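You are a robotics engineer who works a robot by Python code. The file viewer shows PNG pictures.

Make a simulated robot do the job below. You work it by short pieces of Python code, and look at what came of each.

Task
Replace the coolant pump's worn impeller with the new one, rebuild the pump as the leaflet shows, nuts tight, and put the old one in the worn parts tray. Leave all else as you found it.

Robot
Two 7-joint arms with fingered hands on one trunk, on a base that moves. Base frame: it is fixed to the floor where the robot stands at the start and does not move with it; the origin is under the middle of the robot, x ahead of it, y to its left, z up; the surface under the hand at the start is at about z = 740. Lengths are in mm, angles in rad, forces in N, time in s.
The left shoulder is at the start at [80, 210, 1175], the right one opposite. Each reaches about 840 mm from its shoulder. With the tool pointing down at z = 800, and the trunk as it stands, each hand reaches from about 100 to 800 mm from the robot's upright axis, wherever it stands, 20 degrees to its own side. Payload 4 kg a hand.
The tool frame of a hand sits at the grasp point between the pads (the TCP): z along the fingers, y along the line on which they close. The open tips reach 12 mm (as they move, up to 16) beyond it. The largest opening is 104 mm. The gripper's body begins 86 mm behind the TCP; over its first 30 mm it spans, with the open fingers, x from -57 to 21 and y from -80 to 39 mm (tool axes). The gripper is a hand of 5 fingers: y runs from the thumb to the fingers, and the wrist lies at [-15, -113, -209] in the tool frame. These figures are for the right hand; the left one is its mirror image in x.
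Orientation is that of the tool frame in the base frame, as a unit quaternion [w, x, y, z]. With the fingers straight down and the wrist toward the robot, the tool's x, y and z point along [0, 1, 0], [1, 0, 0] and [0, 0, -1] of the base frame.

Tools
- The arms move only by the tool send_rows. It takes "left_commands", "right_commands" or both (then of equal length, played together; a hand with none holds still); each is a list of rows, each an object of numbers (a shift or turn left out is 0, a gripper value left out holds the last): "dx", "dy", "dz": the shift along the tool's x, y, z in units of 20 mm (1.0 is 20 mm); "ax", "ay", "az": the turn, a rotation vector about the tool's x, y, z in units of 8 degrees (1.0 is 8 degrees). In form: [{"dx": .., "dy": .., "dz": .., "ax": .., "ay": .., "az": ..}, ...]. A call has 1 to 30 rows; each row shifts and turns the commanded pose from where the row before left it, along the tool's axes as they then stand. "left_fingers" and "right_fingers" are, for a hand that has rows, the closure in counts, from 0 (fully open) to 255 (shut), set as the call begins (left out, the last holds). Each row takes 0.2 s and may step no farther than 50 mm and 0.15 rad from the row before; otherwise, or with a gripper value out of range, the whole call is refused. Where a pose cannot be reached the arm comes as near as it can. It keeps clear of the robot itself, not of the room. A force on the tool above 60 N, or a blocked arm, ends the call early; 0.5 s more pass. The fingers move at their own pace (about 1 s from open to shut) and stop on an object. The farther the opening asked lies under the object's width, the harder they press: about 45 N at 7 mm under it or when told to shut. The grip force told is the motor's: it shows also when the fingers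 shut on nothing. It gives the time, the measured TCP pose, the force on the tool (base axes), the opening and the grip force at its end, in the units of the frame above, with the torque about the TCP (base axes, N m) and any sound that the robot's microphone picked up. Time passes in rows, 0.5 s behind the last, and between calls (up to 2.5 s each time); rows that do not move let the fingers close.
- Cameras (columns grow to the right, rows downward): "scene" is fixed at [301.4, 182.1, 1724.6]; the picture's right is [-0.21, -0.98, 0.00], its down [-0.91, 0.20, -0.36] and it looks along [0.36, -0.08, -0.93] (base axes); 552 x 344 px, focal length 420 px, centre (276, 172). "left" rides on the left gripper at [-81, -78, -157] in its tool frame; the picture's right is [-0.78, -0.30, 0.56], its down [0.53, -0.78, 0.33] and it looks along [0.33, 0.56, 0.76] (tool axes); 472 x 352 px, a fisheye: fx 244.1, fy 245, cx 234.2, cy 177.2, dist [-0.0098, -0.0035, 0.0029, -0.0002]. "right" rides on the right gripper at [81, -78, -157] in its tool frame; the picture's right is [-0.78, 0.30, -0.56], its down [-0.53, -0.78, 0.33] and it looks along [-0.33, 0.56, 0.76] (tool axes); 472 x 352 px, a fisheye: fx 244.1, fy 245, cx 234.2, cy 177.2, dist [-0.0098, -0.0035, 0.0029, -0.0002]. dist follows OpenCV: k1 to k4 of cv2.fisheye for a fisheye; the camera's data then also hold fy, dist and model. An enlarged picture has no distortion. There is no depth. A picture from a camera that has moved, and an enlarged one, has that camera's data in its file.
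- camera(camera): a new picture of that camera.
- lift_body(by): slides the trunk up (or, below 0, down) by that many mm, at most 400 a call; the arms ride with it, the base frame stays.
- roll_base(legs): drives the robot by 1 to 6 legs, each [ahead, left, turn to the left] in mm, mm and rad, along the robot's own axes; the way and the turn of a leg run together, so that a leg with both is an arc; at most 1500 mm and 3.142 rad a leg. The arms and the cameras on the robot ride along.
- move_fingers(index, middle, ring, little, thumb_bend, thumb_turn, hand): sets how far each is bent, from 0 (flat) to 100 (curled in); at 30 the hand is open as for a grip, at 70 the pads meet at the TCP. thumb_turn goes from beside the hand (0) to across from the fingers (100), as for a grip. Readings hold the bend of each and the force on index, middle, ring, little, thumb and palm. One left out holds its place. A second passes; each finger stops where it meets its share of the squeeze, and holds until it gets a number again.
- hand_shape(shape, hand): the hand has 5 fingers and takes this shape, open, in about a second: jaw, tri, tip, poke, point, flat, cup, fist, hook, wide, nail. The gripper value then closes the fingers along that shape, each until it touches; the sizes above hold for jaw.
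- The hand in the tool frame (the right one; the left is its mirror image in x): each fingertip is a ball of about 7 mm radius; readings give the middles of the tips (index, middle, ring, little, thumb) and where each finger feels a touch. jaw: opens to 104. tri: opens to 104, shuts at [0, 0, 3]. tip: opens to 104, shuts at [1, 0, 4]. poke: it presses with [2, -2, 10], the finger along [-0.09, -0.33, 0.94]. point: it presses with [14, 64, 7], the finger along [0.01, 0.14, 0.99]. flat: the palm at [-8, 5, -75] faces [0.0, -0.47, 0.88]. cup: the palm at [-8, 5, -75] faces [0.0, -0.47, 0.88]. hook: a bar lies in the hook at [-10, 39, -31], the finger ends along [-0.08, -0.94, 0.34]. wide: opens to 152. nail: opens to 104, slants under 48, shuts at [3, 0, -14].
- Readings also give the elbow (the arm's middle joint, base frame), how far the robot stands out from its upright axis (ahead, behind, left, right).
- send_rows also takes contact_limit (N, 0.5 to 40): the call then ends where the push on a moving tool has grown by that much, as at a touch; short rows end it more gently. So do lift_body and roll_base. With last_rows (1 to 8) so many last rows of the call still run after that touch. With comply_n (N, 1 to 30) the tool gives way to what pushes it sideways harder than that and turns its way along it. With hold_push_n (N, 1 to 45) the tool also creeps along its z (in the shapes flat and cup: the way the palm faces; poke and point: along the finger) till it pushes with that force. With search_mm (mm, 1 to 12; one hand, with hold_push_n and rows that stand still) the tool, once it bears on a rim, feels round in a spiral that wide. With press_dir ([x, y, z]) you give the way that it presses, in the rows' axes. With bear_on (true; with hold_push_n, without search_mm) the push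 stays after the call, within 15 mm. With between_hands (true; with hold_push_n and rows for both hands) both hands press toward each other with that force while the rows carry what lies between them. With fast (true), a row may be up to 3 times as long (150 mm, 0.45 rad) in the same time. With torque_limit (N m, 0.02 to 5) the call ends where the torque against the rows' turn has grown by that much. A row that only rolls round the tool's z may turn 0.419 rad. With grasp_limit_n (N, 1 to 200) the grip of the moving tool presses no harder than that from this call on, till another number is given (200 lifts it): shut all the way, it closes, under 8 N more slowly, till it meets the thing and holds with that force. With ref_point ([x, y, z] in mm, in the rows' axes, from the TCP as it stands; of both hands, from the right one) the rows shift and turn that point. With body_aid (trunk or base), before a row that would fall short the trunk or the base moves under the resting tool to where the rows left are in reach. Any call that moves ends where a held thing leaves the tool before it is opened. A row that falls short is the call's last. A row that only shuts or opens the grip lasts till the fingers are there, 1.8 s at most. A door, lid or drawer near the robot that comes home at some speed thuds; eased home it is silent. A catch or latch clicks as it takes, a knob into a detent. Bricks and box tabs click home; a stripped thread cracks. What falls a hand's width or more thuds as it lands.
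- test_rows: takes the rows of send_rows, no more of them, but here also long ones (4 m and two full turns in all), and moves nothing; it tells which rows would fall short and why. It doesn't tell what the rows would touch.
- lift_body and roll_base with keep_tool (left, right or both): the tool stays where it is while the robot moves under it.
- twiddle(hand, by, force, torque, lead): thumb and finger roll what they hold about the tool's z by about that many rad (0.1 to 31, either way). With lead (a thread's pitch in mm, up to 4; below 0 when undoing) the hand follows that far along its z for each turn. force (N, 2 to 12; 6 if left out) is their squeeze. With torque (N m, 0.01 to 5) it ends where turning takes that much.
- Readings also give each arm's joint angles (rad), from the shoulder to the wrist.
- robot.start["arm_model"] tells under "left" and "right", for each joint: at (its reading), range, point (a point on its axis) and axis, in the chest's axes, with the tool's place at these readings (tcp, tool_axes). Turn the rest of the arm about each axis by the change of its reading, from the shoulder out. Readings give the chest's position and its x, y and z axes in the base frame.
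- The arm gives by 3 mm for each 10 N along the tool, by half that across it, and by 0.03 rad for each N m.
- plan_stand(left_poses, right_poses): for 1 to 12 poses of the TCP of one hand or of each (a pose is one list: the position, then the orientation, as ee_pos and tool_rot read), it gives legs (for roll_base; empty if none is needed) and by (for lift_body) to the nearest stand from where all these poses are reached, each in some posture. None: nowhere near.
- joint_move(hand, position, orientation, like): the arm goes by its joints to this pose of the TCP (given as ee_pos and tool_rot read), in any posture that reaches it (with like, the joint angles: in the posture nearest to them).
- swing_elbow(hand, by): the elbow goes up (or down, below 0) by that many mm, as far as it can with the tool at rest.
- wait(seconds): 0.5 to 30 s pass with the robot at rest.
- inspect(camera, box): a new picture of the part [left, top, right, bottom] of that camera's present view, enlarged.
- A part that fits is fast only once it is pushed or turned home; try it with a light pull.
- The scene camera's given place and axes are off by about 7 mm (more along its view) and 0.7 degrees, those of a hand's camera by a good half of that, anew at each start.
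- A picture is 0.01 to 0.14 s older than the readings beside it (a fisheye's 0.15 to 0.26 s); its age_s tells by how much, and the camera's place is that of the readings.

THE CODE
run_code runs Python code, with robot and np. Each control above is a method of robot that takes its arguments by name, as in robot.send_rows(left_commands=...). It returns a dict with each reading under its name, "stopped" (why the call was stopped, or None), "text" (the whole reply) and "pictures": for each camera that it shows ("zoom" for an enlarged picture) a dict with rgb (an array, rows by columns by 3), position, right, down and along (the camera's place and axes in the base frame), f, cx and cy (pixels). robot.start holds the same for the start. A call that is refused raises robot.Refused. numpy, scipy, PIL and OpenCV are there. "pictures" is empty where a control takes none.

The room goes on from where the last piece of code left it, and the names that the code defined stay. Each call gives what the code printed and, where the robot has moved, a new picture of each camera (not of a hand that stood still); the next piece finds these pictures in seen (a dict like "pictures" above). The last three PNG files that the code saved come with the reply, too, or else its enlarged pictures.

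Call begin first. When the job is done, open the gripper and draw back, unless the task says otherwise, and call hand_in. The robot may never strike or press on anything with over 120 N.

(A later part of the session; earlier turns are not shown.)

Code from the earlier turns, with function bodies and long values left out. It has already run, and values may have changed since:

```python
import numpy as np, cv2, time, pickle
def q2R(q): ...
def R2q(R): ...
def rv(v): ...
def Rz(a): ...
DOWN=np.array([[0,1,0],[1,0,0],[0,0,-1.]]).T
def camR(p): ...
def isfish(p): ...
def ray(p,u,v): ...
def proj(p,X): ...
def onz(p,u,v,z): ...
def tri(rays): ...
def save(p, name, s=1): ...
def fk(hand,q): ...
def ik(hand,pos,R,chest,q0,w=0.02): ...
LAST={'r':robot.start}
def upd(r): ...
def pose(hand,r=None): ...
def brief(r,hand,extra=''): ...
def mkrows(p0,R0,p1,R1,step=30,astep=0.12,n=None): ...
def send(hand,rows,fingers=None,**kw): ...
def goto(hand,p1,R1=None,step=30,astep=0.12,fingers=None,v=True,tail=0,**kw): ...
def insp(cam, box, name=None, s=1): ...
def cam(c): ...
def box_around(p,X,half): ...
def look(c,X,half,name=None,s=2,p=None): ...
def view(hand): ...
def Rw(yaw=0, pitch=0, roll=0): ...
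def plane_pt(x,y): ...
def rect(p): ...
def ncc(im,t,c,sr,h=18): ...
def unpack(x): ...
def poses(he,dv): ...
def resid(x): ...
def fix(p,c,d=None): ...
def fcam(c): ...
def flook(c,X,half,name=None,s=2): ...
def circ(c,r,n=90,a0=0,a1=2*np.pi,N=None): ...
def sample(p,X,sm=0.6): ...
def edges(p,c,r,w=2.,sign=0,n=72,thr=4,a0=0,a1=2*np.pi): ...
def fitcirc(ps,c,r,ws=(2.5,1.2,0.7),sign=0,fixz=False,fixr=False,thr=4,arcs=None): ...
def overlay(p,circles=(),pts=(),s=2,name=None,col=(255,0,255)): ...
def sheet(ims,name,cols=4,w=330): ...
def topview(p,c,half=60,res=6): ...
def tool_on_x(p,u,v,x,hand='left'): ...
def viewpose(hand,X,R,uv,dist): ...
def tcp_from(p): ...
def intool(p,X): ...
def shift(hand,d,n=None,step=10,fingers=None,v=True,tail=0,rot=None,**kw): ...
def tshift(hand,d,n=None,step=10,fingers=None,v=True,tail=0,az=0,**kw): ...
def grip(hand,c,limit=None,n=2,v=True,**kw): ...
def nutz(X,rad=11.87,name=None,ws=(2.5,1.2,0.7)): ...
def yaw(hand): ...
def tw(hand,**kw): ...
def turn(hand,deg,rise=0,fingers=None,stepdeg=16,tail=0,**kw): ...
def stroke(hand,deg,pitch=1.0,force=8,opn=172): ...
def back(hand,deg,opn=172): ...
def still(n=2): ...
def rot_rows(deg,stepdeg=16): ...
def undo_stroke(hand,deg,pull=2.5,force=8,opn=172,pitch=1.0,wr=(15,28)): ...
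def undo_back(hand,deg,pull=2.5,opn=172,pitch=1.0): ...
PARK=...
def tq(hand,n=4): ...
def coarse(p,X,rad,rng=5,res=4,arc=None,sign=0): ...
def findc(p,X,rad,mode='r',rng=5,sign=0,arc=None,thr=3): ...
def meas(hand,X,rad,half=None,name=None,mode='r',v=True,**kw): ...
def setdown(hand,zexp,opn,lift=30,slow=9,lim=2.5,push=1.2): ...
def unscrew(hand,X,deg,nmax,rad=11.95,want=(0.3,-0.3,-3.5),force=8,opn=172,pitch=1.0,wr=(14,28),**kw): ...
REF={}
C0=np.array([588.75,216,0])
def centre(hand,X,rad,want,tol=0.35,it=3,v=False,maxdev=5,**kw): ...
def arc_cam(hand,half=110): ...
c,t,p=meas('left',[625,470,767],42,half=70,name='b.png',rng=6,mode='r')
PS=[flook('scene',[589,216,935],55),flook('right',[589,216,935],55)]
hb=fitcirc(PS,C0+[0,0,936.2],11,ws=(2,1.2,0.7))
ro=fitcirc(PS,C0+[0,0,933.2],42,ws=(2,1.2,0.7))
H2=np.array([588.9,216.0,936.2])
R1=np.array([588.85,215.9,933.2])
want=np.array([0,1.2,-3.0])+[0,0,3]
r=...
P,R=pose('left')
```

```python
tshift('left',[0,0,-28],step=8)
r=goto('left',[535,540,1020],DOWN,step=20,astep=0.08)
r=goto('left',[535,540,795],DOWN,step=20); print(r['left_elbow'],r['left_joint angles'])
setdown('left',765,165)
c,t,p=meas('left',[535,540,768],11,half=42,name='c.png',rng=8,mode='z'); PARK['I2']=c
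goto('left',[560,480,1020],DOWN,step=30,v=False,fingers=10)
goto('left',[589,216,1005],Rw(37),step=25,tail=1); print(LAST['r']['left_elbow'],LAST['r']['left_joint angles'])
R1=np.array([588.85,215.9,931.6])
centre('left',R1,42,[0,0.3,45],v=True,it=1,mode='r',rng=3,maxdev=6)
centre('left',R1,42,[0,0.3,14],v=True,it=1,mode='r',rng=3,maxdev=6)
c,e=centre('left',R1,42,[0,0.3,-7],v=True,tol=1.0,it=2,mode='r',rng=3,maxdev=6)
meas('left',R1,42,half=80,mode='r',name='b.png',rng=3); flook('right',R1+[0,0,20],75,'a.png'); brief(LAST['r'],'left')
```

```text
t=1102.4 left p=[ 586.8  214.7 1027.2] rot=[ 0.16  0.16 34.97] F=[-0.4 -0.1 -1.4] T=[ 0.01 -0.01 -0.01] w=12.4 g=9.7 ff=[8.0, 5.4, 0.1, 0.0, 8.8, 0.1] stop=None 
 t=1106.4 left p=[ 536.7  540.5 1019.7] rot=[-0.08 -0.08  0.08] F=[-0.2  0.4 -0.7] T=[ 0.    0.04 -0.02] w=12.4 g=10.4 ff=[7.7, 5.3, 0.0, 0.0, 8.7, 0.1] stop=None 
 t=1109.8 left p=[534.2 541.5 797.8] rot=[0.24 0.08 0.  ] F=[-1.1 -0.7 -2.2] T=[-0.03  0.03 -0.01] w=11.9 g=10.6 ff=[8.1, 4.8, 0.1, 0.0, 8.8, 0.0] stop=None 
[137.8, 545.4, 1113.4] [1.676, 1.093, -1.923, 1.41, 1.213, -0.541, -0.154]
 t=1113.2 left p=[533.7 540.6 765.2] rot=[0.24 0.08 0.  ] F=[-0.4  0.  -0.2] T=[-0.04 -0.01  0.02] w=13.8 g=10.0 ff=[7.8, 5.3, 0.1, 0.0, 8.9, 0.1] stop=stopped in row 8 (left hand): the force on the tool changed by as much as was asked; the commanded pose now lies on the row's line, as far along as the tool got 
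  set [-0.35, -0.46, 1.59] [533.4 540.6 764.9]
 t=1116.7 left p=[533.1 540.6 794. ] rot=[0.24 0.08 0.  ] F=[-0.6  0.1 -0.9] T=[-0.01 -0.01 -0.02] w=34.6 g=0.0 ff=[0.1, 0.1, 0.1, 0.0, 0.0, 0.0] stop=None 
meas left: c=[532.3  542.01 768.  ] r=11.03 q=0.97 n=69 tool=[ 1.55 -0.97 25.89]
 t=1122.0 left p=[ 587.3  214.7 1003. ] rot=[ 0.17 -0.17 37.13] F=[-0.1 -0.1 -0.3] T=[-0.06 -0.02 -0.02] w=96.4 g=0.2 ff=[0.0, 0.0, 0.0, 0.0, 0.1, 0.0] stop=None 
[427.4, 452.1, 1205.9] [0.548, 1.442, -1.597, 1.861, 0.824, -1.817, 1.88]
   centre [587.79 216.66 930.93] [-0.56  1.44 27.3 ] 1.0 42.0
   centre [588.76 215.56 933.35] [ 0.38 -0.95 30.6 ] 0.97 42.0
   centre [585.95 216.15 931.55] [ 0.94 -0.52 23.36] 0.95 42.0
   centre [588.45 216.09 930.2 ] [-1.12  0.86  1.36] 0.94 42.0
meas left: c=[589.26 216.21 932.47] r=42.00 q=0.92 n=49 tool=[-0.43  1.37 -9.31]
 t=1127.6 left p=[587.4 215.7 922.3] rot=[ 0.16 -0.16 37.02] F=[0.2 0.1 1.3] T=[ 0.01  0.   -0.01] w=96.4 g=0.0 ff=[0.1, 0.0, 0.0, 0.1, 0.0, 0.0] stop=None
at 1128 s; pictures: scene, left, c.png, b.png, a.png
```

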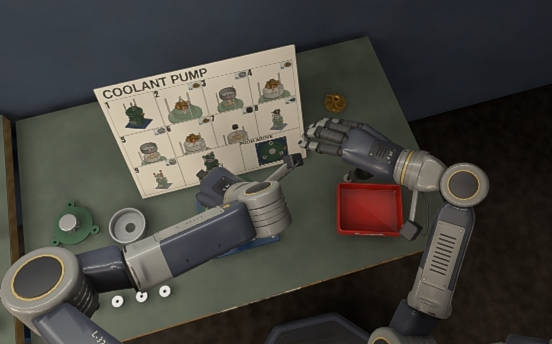

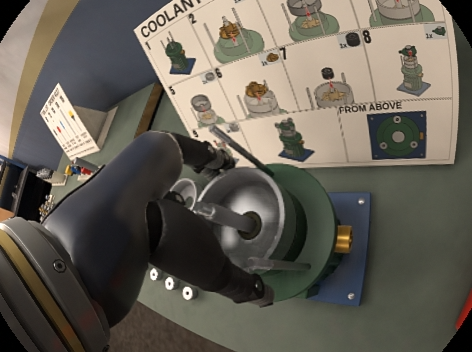

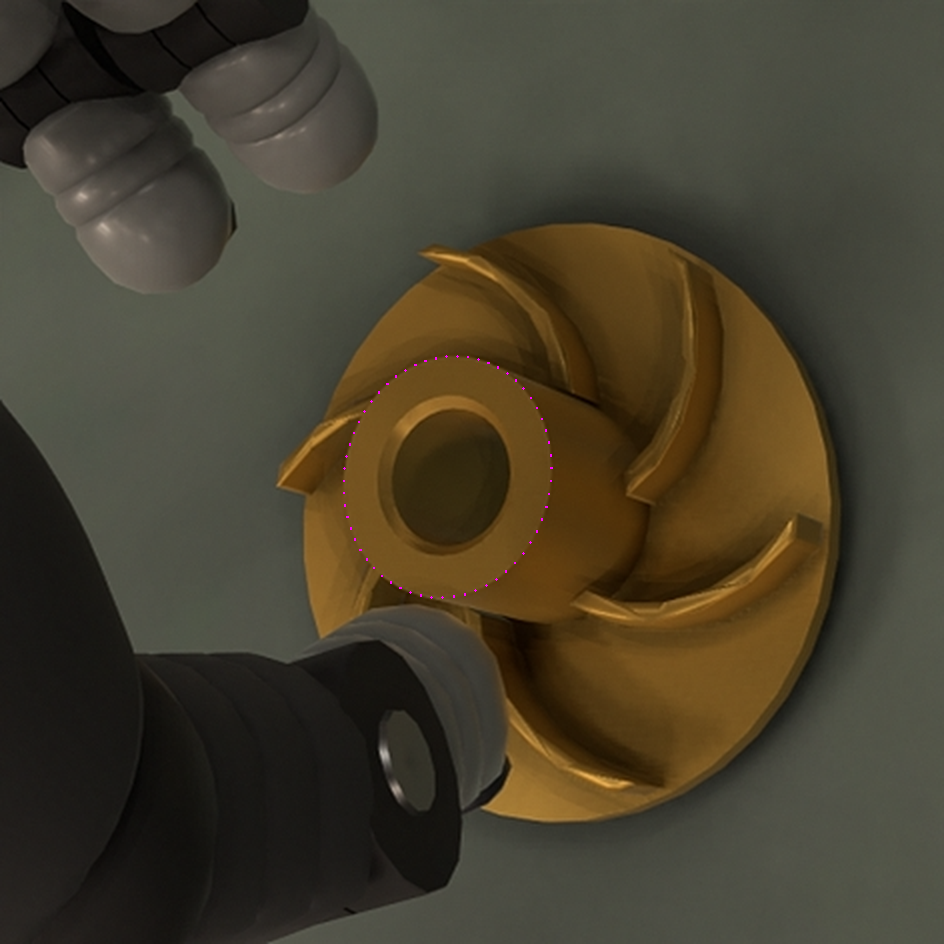

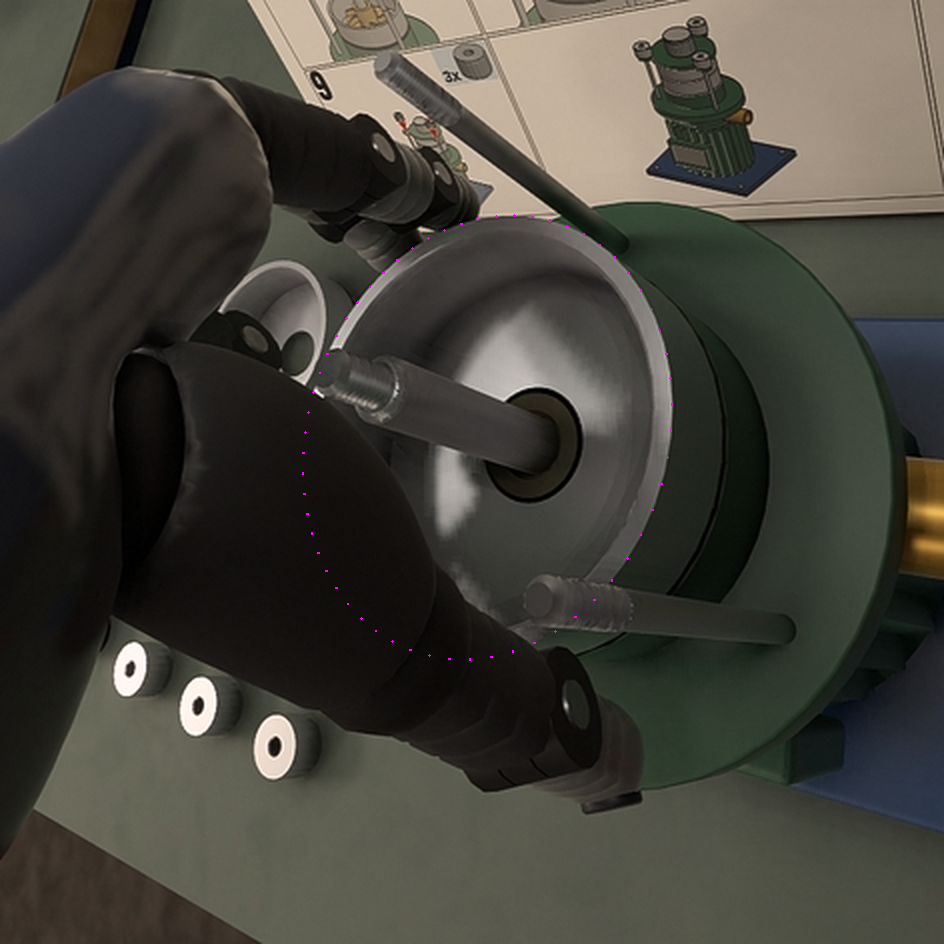

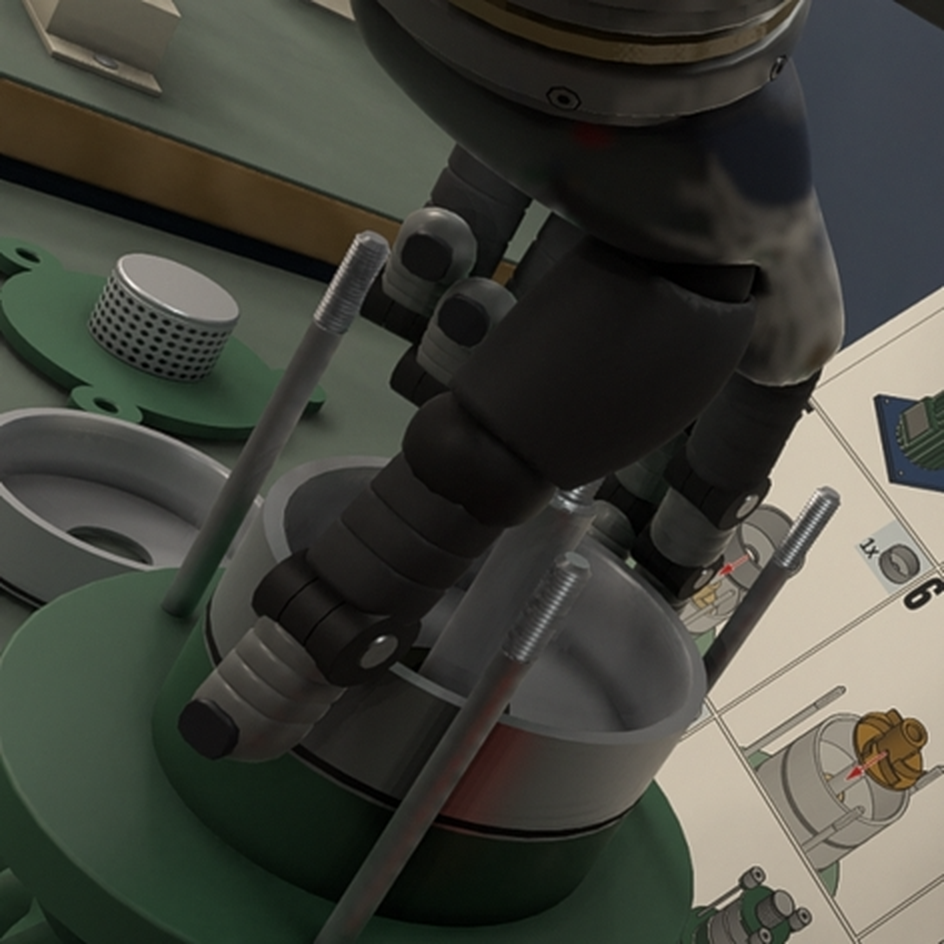

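```python
tshift('left',[0,0.8,-2.3],tail=1)
r=grip('left',255,limit=14,n=3); print(r['left_touch'])
meas('left',R1,42,half=75,mode='r',rng=3)
for d,s_ in ((6,1.5),(14,2),(75,5)):
    r=tshift('left',[0,0,-d],step=s_,tail=3,contact_limit=8); print(r['left_mean force'],r['left_touch'])
    assert not r['stopped']
P,R=pose('left'); meas('left',P+[0,0,7],42,half=75,mode='r',rng=4)
goto('left',[535,635,1020],DOWN,step=20,astep=0.08); r=goto('left',[535,635,800],DOWN,step=20); print(r['left_elbow'])
flook('scene',[589,216,910],55,'a.png'); flook('left',[535,635,780],130,'b.png');
```

```text
t=1128.7 left p=[588.3 216.6 924.1] rot=[ 0.   -0.16 37.02] F=[-0.5 -0.1 -0.4] T=[-0.01 -0.02  0.03] w=96.4 g=0.1 ff=[0.1, 0.0, 0.0, 0.0, 0.0, 0.0] stop=None 
grip t=1130.4 left p=[588.1 216.6 924.1] rot=[ 0.   -0.16 37.02] F=[-0.8  0.4 -0.8] T=[-0.03  0.    0.03] w=80.1 g=14.0 ff=[5.9, 6.0, 0.1, 0.1, 12.1, 0.0] stop=None 
   tips [[-8.5, 47.0, 4.3], [8.9, 45.9, 3.3], [25.7, -7.2, -59.0], [36.0, -8.2, -65.6], [0.7, -46.0, 3.0]]
[[-9.7, 40.8, 3.8], [7.1, 41.0, 4.1], None, None, [-0.6, -41.0, 3.8]]
meas left: c=[588.34 216.43 931.36] r=42.00 q=0.94 n=51 tool=[-0.78  0.35 -7.15]
 t=1132.0 left p=[589.4 216.6 928.7] rot=[ 0.   -0.16 37.02] F=[ 0.8 -0.8 -2.7] T=[-0.05  0.    0.02] w=80.1 g=13.5 ff=[6.3, 6.5, 0.0, 0.0, 13.0, 0.0] stop=None 
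[-0.4, 0.24, -3.43] [[-8.7, 41.0, 4.0], [7.3, 40.9, 4.2], None, None, [0.5, -40.5, 2.7]]
 t=1134.2 left p=[589.6 216.9 942.3] rot=[ 0.   -0.16 37.02] F=[-0.3 -0.8 -3.5] T=[ 0.03 -0.01 -0.04] w=80.1 g=14.3 ff=[6.2, 6.4, 0.1, 0.0, 12.9, 0.1] stop=None 
[-0.33, 0.09, -3.43] [[-9.4, 40.8, 3.6], [6.5, 40.4, 3.7], None, None, [1.2, -40.1, 2.7]]
 t=1138.2 left p=[ 589.   217.1 1017.7] rot=[ 0.16 -0.16 37.02] F=[-0.2 -0.2 -3. ] T=[-0.03  0.01 -0.01] w=79.9 g=14.3 ff=[6.5, 5.7, 0.1, 0.1, 12.8, 0.1] stop=None 
[-0.16, -0.07, -3.36] [[-8.9, 40.8, 4.5], [7.1, 40.6, 4.6], None, None, [-0.4, -41.0, 2.7]]
meas left: c=[ 590.89  214.97 1025.3 ] r=42.00 q=0.79 n=47 tool=[-1.47 -0.29 -7.42]
 t=1143.2 left p=[ 534.6  633.8 1018.9] rot=[0.   0.16 0.16] F=[ 0.5  0.2 -3.9] T=[0.01 0.03 0.02] w=80.0 g=13.9 ff=[6.1, 6.3, 0.0, 0.0, 12.1, 0.0] stop=None 
 t=1146.4 left p=[535.4 636.2 802.6] rot=[ 0.08  0.24 -0.32] F=[ 0.1  0.5 -3.9] T=[ 0.04 -0.05 -0.02] w=78.9 g=13.8 ff=[6.1, 5.9, 0.0, 0.1, 12.3, 0.0] stop=None 
[154.7, 542.4, 1102.2]
at 1146 s; pictures: scene, left, a.png, b.png
```

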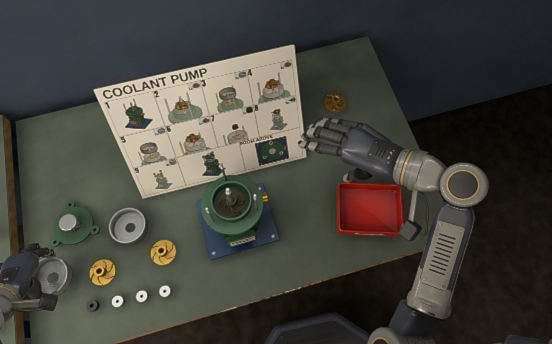

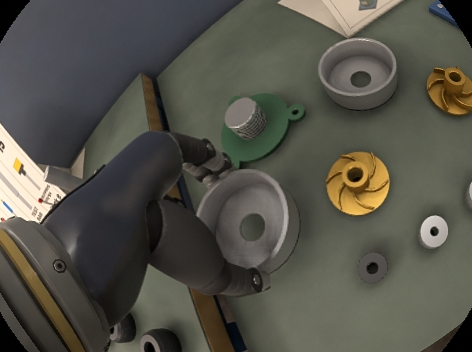

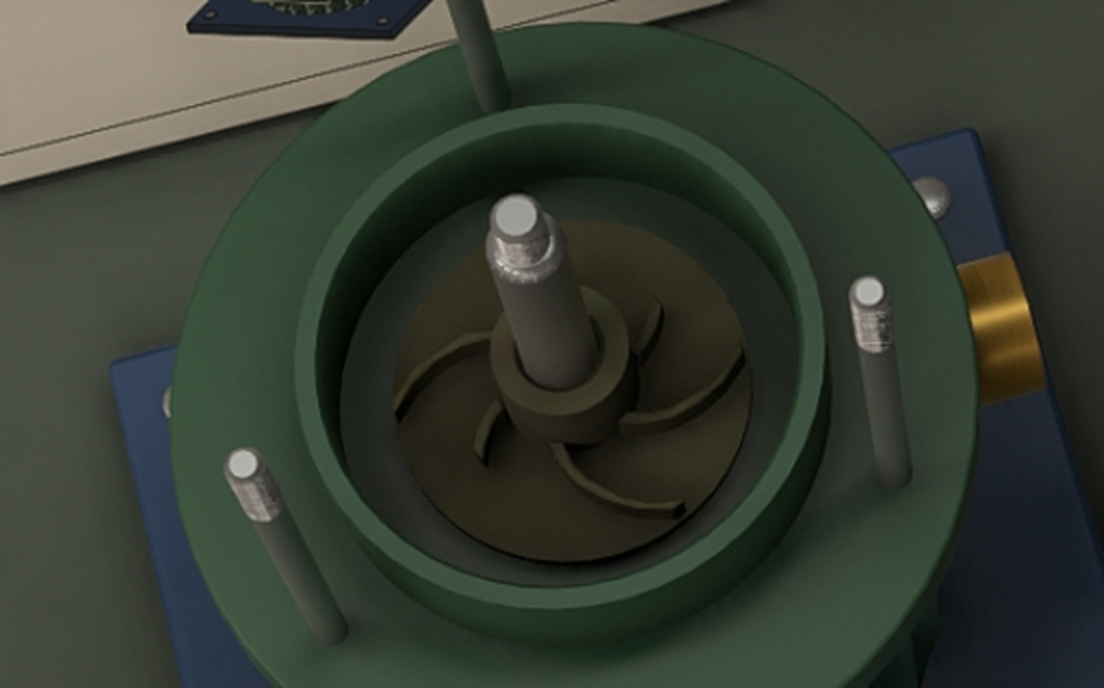

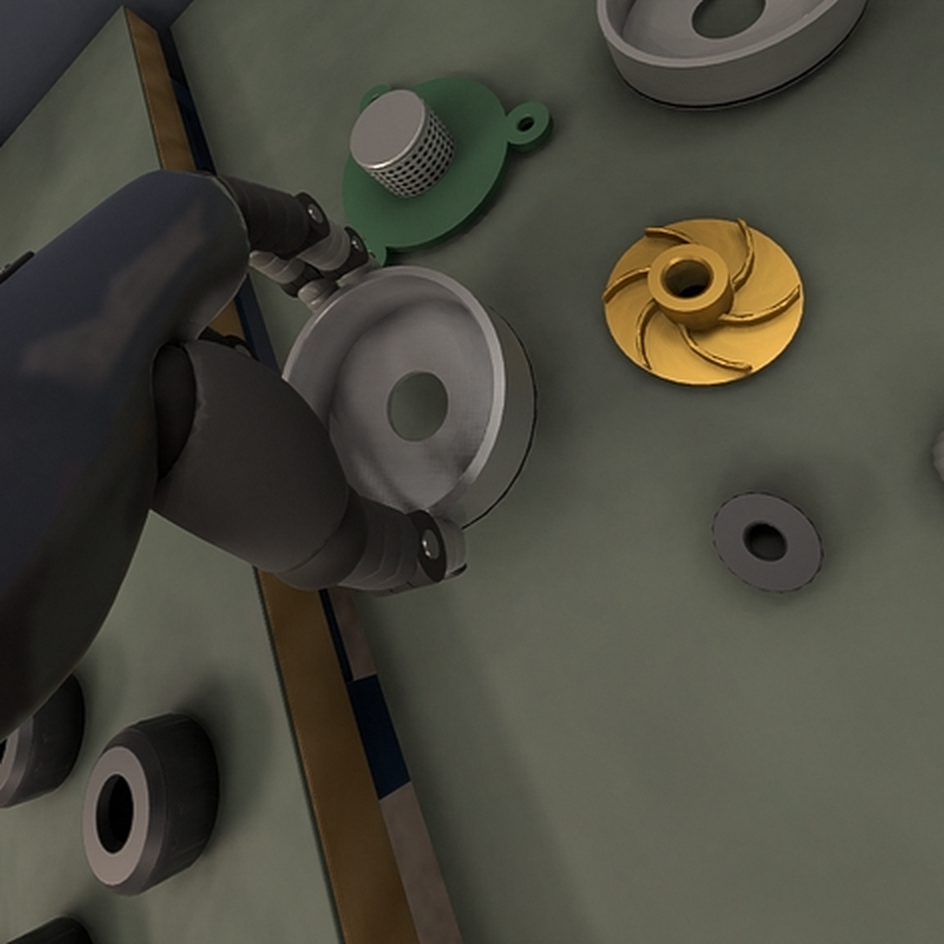

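```python
setdown('left',764,5)
c,t,p=meas('left',[535,635,770],42,half=70,name='c.png',rng=6,mode='r'); PARK['R1']=c
goto('left',[540,560,1020],DOWN,step=30,v=False,fingers=182)
PS=[flook('scene',[589,216,910],55),flook('right',[589,216,910],55)]
goto('left',[589,216,1000],Rw(37),step=25,tail=1); PS.append(flook('left',[589,216,910],55)); REF['imp1']=PS
hb=fitcirc(PS,C0+[0,0,909],11,ws=(2,1.2,0.7)); print('hub',hb)
ro=fitcirc(PS,C0+[0,0,906.3],42,ws=(2,1.2,0.7)); print('case',ro)
sheet([overlay(p,[hb[:2],ro[:2]]) for p in PS],'a.png',3,560)
```

```text
t=1150.2 left p=[537.2 634.7 763.9] rot=[ 0.    0.16 -0.32] F=[ 0.2 -0.2 -2.6] T=[ 0.01 -0.02  0.01] w=79.0 g=14.3 ff=[6.1, 6.0, 0.0, 0.0, 12.1, 0.0] stop=stopped in row 8 (left hand): the force on the tool changed by as much as was asked; the commanded pose now lies on the row's line, as far along as the tool got 
  set [-0.57, 0.04, -0.56] [537.5 634.8 763.6]
  set [-0.18, -0.19, 0.84] [536.4 634.4 765.4]
 t=1154.9 left p=[535.9 634.4 790.2] rot=[-0.16  0.   -0.32] F=[-0.5  0.4 -0.2] T=[-0.01  0.    0.02] w=101.6 g=0.0 ff=[0.0, 0.0, 0.0, 0.1, 0.0, 0.0] stop=None 
meas left: c=[535.34 635.09 771.27] r=42.00 q=0.98 n=57 tool=[-0.38  0.81 19.28]
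 t=1161.1 left p=[587.5 214.8 997.9] rot=[ 0.   -0.33 36.92] F=[ 0.2 -0.2 -0.1] T=[0.   0.04 0.01] w=30.2 g=0.1 ff=[0.0, 0.0, 0.0, 0.0, 0.1, 0.0] stop=None 
hub (array([588.76, 215.57, 909.27]), 10.943392469524051, 0.6645569620253164, 158)
case (array([588.85, 215.88, 905.05]), 42.00661429232081, 0.6464088397790055, 181)
at 1161 s; pictures: scene, left, c.png, a.png
```

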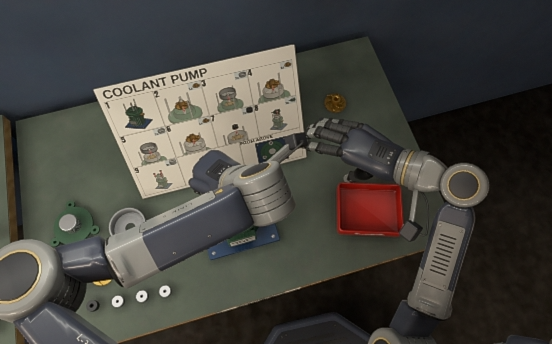

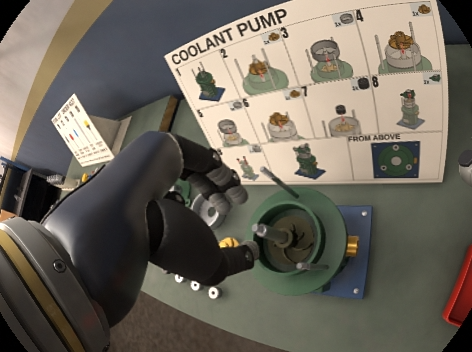

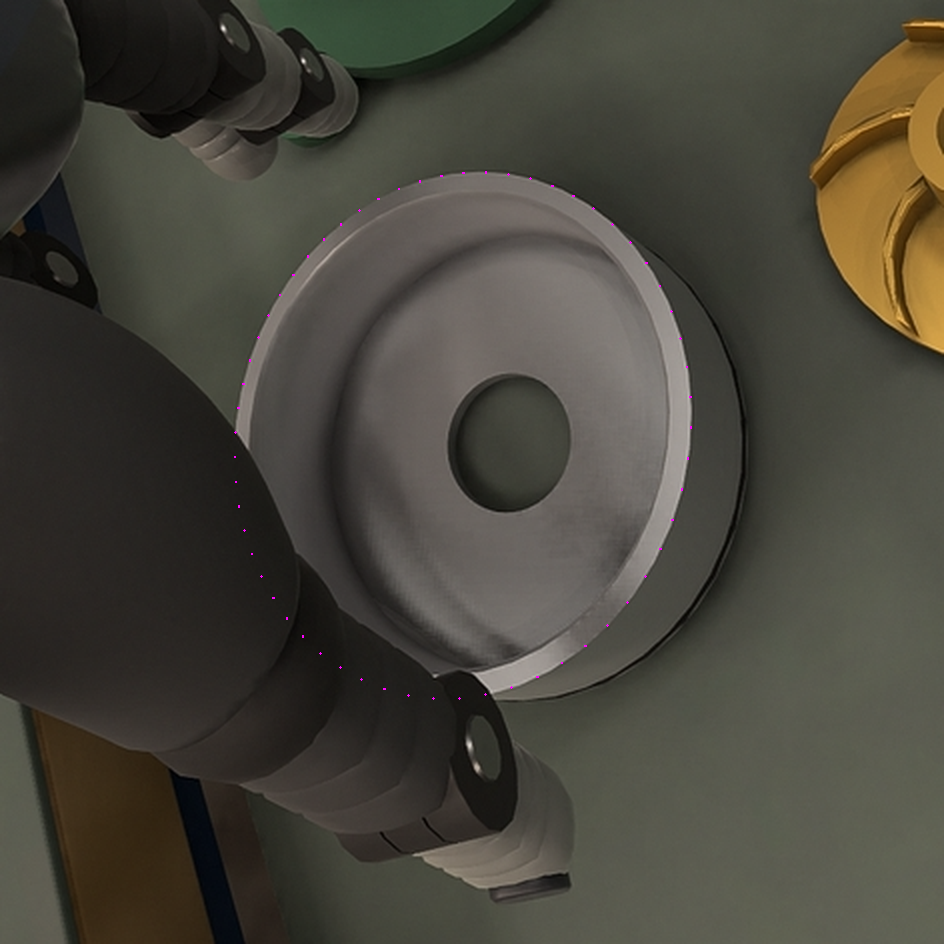

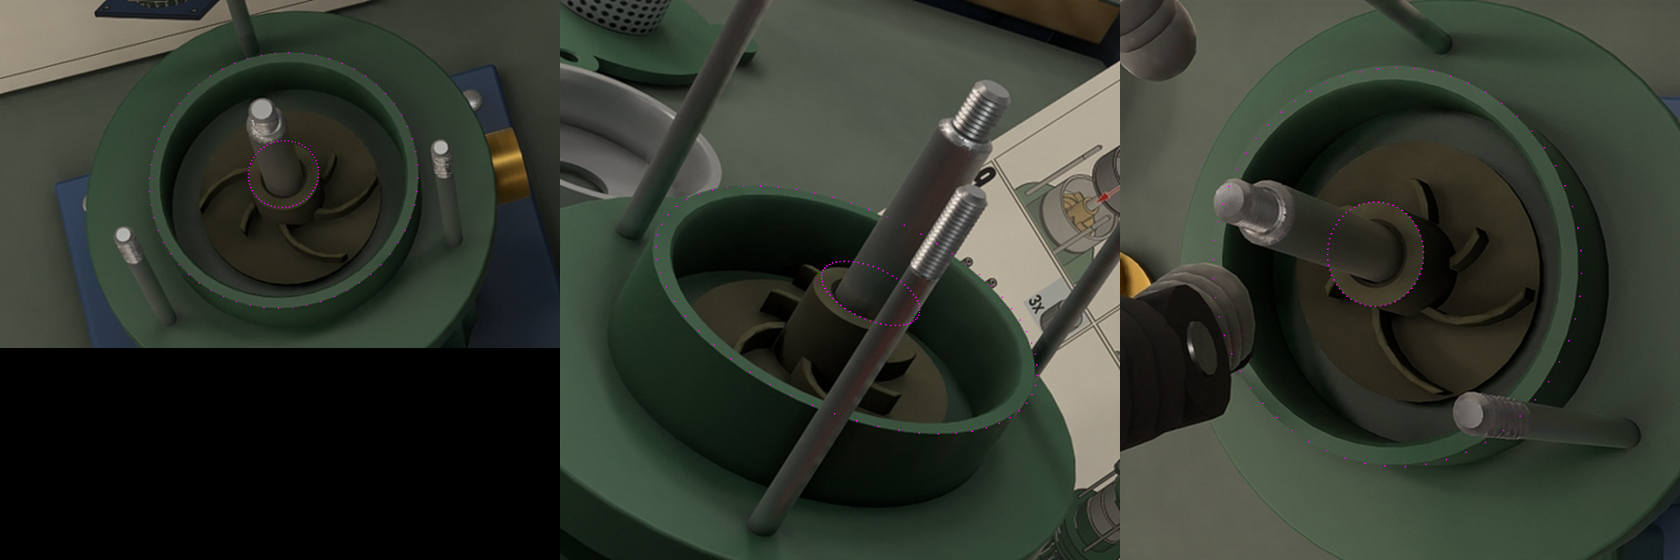

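```python
H1=np.array([588.85,215.9,908.6]); R0c=np.array([588.85,215.9,905.2])
centre('left',H1,11,[0,1.5,55],v=True,it=1,mode='z')
centre('left',H1,11,[0,1.5,25],v=True,it=1,mode='z')
centre('left',H1,11,[0,1.5,10],v=True,it=1,mode='z')
meas('left',H1,11,mode='r'); meas('left',R0c,42,mode='r',rng=3,half=85,name='b.png'); flook('right',H1+[0,0,50],75,'a.png'); brief(LAST['r'],'left')
```

```text
centre [588.83 215.81 908.6 ] [ 0.83  0.06 35.43] 0.97 10.95
   centre [588.37 214.94 908.6 ] [-1.45 -2.16 29.45] 0.97 10.84
   centre [588.44 215.18 908.6 ] [-0.46 -0.12 14.64] 0.97 10.8
meas left: c=[587.63 216.3  905.26] r=11.00 q=0.99 n=70 tool=[ 0.38  2.34 13.47]
meas left: c=[587.81 216.52 903.09] r=42.00 q=0.79 n=48 tool=[ 0.45  2.6  15.65]
 t=1165.5 left p=[586.4 213.7 917.7] rot=[-0.08 -0.08 36.77] F=[ 0.8  0.  -0.9] T=[ 0.03  0.01 -0.04] w=30.2 g=0.0 ff=[0.1, 0.1, 0.0, 0.1, 0.1, 0.0] stop=None
at 1165 s; pictures: scene, left, b.png, a.png
```

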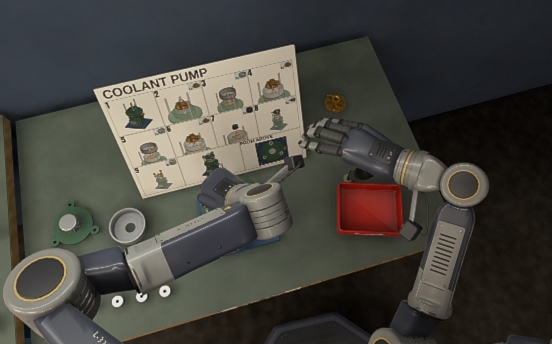

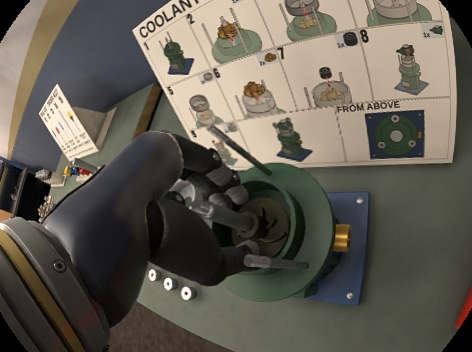

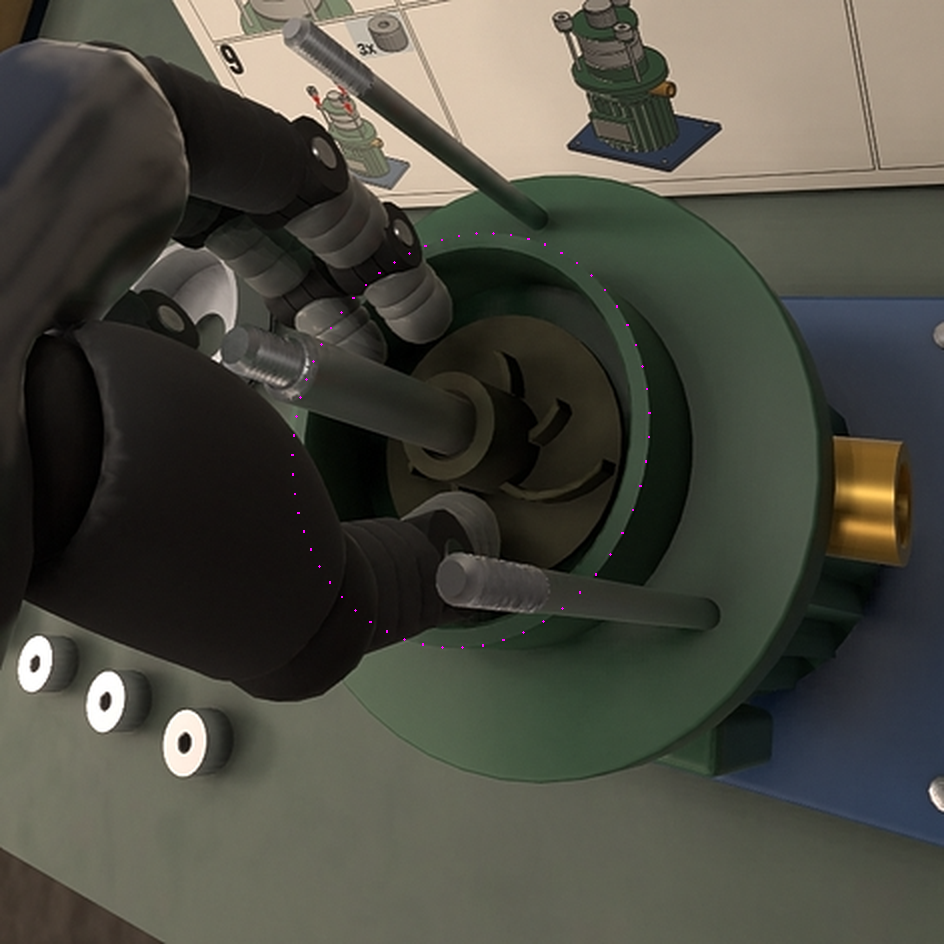

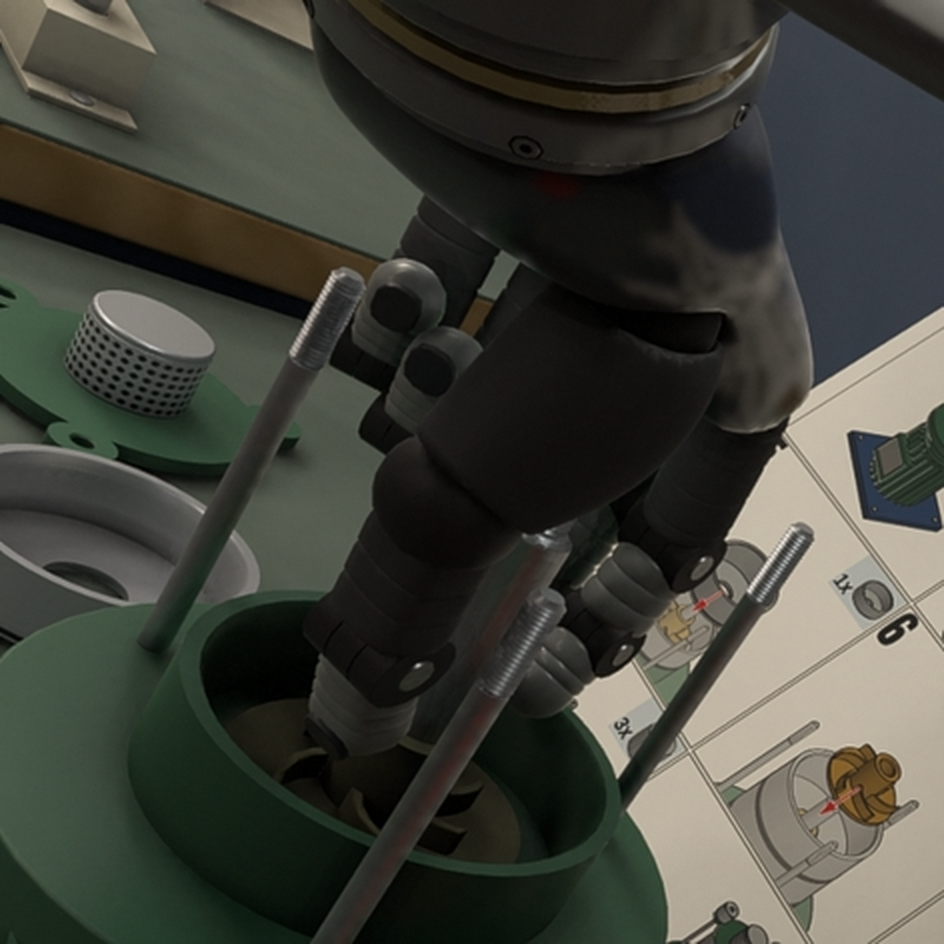

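```python
r=tshift('left',[0.2,1.0,15],step=2,contact_limit=3,tail=2); print(r['left_mean force'],r['left_touch'])
c,t,p=meas('left',R0c,42,mode='r',rng=3,half=85,name='b.png')
assert not r['stopped']
r=grip('left',255,limit=10); print(r['left_touch'])
for i in range(5):
    r=tshift('left',[0,0,-20],step=2.5,tail=3,contact_limit=6); print(r['left_mean force'])
    if r['stopped']: break
P,R=pose('left')
meas('left',P+[0,0,3],11,half=50,mode='r',name='c.png'); flook('scene',[500,-100,760],130,'a.png');
```

```text
t=1167.7 left p=[587.  212.9 904.5] rot=[-0.08 -0.08 36.77] F=[-0.5  0.3  0.3] T=[0.03 0.   0.02] w=30.2 g=0.0 ff=[0.1, 0.0, 0.0, 0.1, 0.0, 0.0] stop=None 
Traceback (most recent call last):
  File "code63", line 2, in <module>
    r=tshift('left',[0.2,1.0,15],step=2,contact_limit=3,tail=2); print(r['left_mean force'],r['left_touch'])
                                                                                            ~^^^^^^^^^^^^^^
KeyError: 'left_touch'
at 1168 s; pictures: scene, left
```

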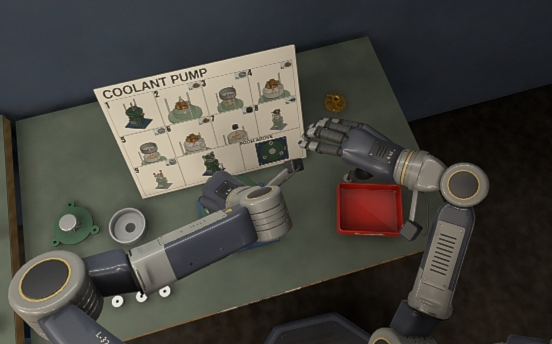

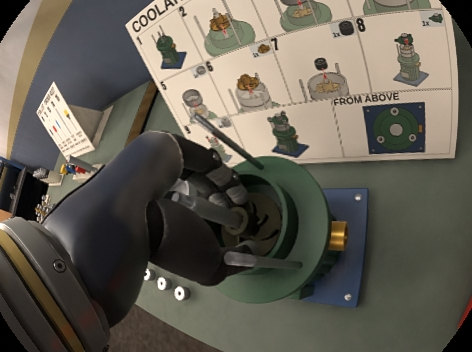

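```python
c,t,p=meas('left',R0c,42,mode='r',rng=3,half=85,name='b.png'); meas('left',H1,11,mode='r')
r=grip('left',255,limit=10); print(r.get('left_touch'))
for i in range(5):
    r=tshift('left',[0,0,-20],step=2.5,tail=3,contact_limit=6); print(r.get('left_mean force'))
    if r['stopped']: break
P,R=pose('left')
meas('left',P+[0,0,3],11,half=50,mode='r',name='c.png'); flook('right',P-[0,0,45],70,'a.png');
```

```text
meas left: c=[587.76 216.65 904.94] r=42.00 q=0.91 n=44 tool=[1.   3.02 0.62]
meas left: c=[587.61 216.4  907.63] r=11.00 q=0.94 n=64 tool=[ 0.89  2.76 -2.06]
grip t=1169.3 left p=[586.2 214.4 905.5] rot=[-0.08 -0.08 36.77] F=[-0.1  0.6 -0.6] T=[ 0.   -0.03  0.  ] w=15.7 g=10.2 ff=[4.4, 5.1, 0.0, 0.0, 7.8, 0.0] stop=None 
   tips [[-8.5, 15.1, 3.4], [9.7, 13.4, 3.9], [24.3, -6.5, -61.8], [35.9, -7.9, -66.7], [-0.5, -13.9, 2.4]]
[[-5.9, 12.2, 4.4], [5.7, 9.7, 4.4], None, None, [-0.8, -7.2, 1.6]]
 t=1171.8 left p=[588.2 214.6 923.9] rot=[-0.08 -0.08 36.77] F=[ 0.5  0.5 -1.7] T=[ 0.01 -0.05  0.01] w=15.8 g=9.6 ff=[5.3, 5.4, 0.0, 0.0, 7.8, 0.1] stop=None 
[0.52, 0.77, -1.55]
 t=1174.2 left p=[586.5 214.1 941.6] rot=[ 0.08 -0.08 36.77] F=[ 0.   0.9 -1. ] T=[ 0.03  0.01 -0.03] w=15.8 g=10.2 ff=[5.1, 5.7, 0.0, 0.1, 8.3, 0.0] stop=None 
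[-0.3, 0.61, -1.13]
 t=1176.5 left p=[586.2 214.5 964.1] rot=[ 0.08 -0.08 36.77] F=[ 0.5  0.6 -2.4] T=[ 0.02 -0.03  0.  ] w=15.9 g=9.9 ff=[4.9, 5.4, 0.1, 0.0, 7.7, 0.0] stop=None 
[0.21, 0.67, -1.21]
 t=1179.0 left p=[585.5 214.2 983.5] rot=[-0.08 -0.08 36.77] F=[-0.2 -0.6 -0.7] T=[0.01 0.02 0.04] w=15.9 g=10.0 ff=[4.9, 5.2, 0.0, 0.0, 8.0, 0.0] stop=None 
[0.38, -0.1, -0.58]
 t=1181.5 left p=[ 587.1  214.8 1003.2] rot=[-0.08 -0.08 36.77] F=[-0.2  0.2 -1.1] T=[-0.03 -0.02 -0.02] w=16.3 g=10.4 ff=[4.8, 5.1, 0.0, 0.0, 7.5, 0.0] stop=None 
[-0.19, 0.17, -1.11]
meas left: c=[ 589.07  217.7  1005.31] r=11.00 q=0.93 n=56 tool=[ 0.63  2.75 -1.44]
at 1181 s; pictures: scene, left, b.png, c.png, a.png
```

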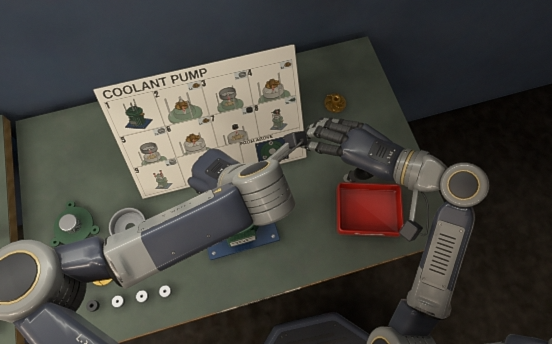

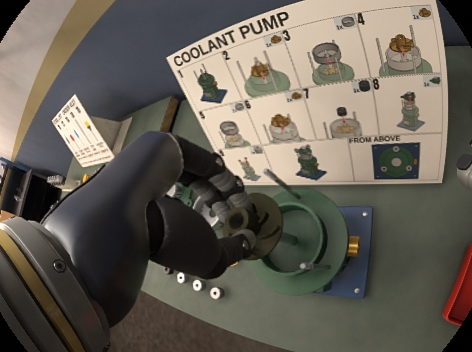

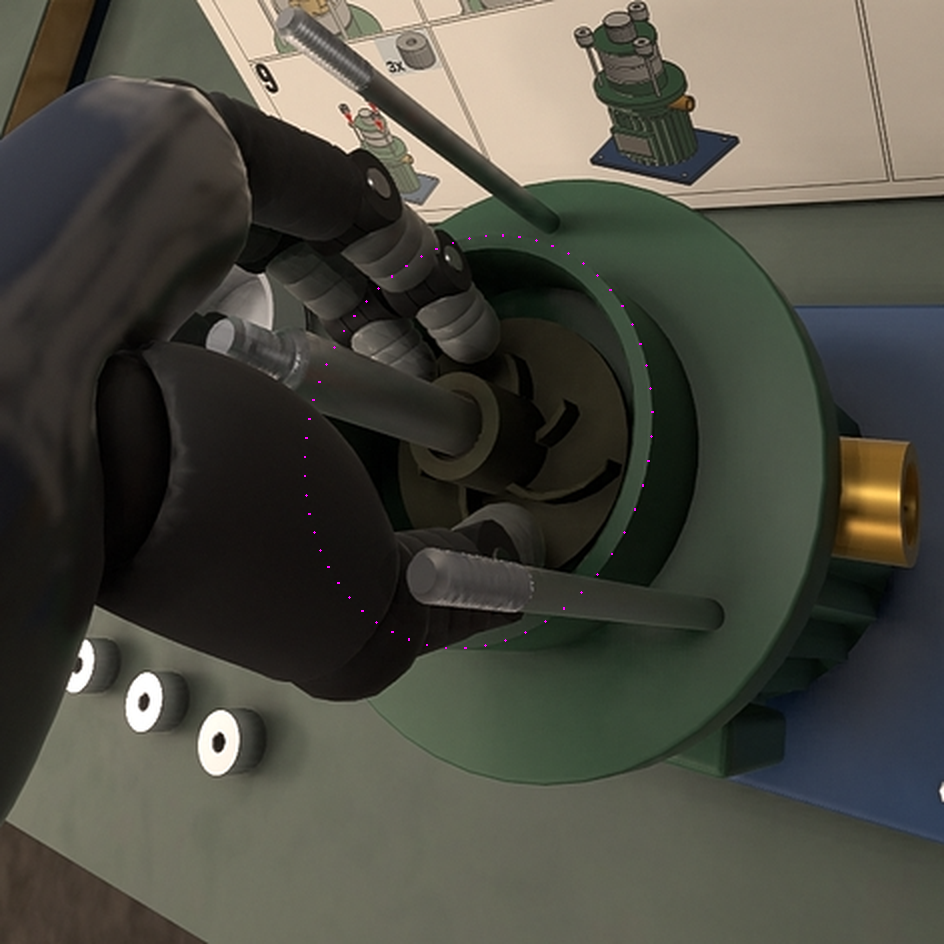

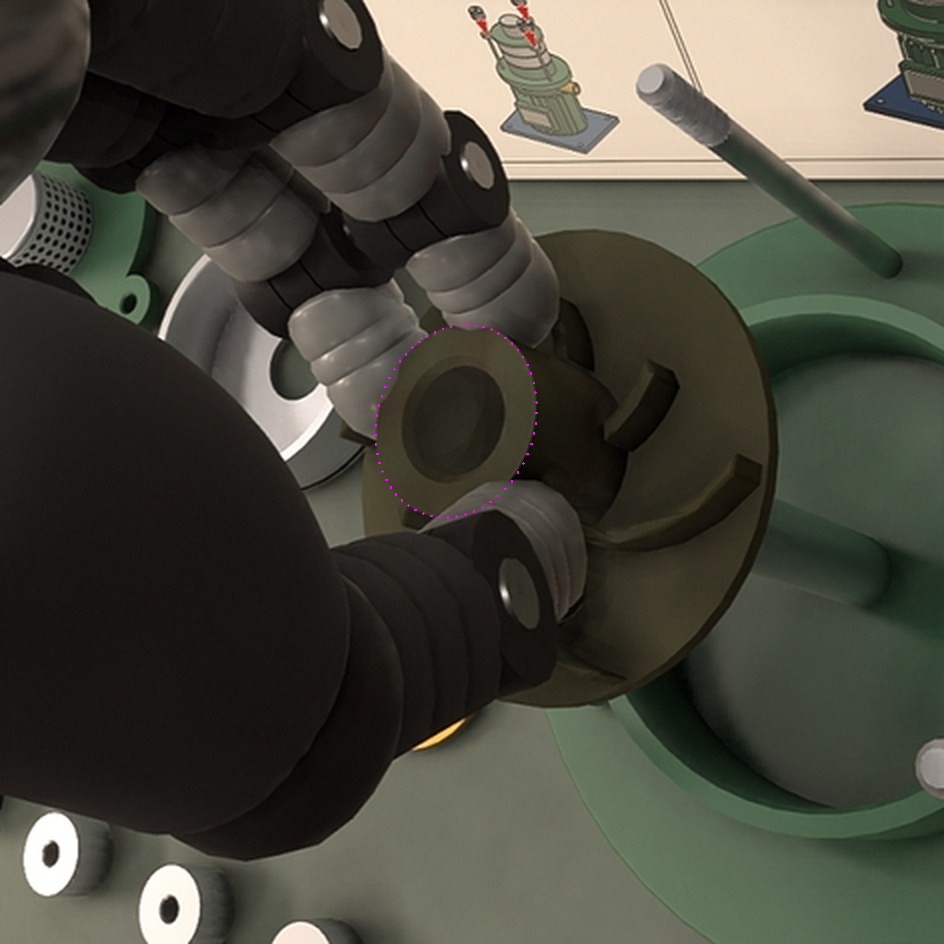

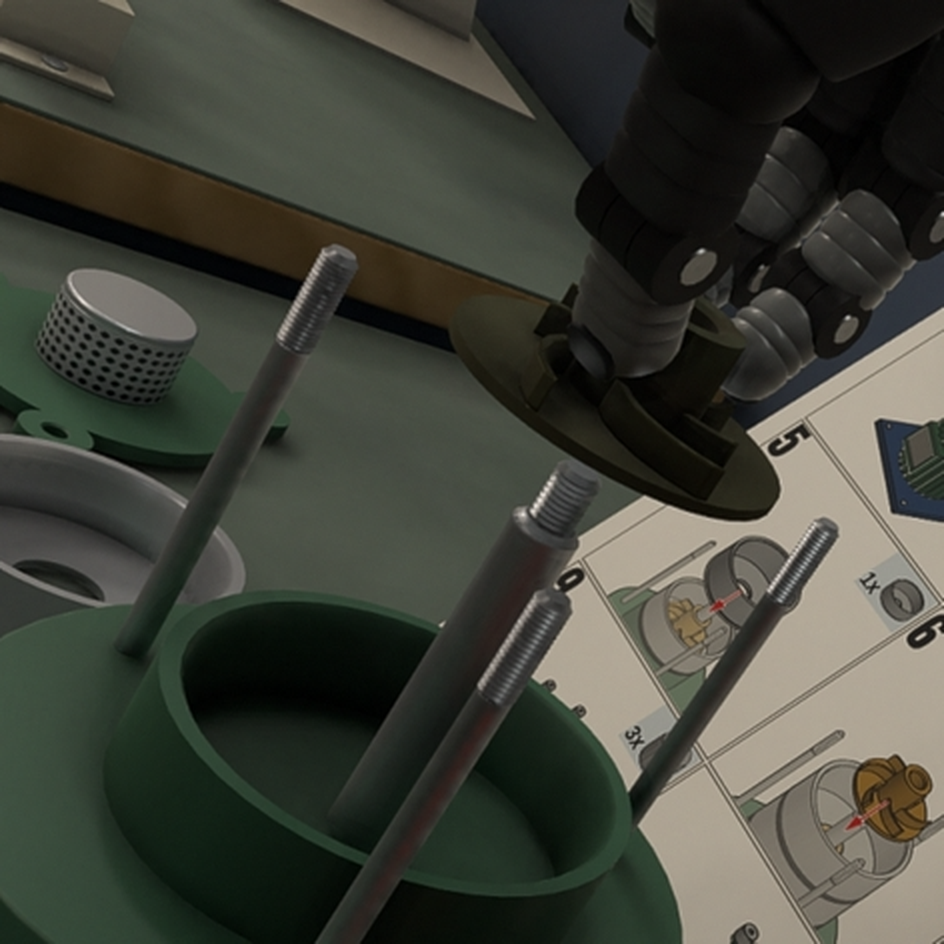

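```python
tshift('left',[0,0,-25],step=8)
r=goto('right',[560,-150,1080],Rw(10,15),step=25); print(r['right_elbow'],r['right_joint angles'])
pr=flook('right',[530,-100,760],130)
r=goto('right',[500,-380,1080],Rw(-10,15),step=25); print(r['right_elbow'],r['right_joint angles'])
ps=flook('scene',[530,-100,760],130)
save(pr,'b.png',2); save(ps,'a.png',2)
```

```text
t=1182.7 left p=[ 586.3  213.6 1028.6] rot=[-0.08 -0.08 36.77] F=[-0.6  0.1 -1.9] T=[ 0.04 -0.02  0.01] w=16.3 g=9.4 ff=[4.8, 5.1, 0.1, 0.0, 7.5, 0.1] stop=None 
 t=1184.7 right p=[ 558.8 -149.7 1080.4] rot=[  1.38 -14.89   9.84] F=[0.5 0.1 0.4] T=[ 0.05 -0.01 -0.04] w=103.7 g=0.1 ff=[0.0, 0.1, 0.1, 0.1, 0.0, 0.1] stop=None 
[340.8, -14.4, 1016.0] [-0.595, 0.761, 0.969, 2.26, -0.108, -1.93, -0.735]
 t=1187.8 right p=[ 500.7 -378.5 1081.7] rot=[ -1.22 -15.05  -9.84] F=[0.1 0.6 0. ] T=[-0.01  0.01 -0.01] w=103.7 g=0.1 ff=[0.1, 0.1, 0.1, 0.0, 0.0, 0.0] stop=None 
[456.8, -125.9, 1122.6] [0.017, 1.173, 1.274, 2.073, -0.321, -2.012, -1.34]
at 1188 s; pictures: scene, right, left, b.png, a.png
```

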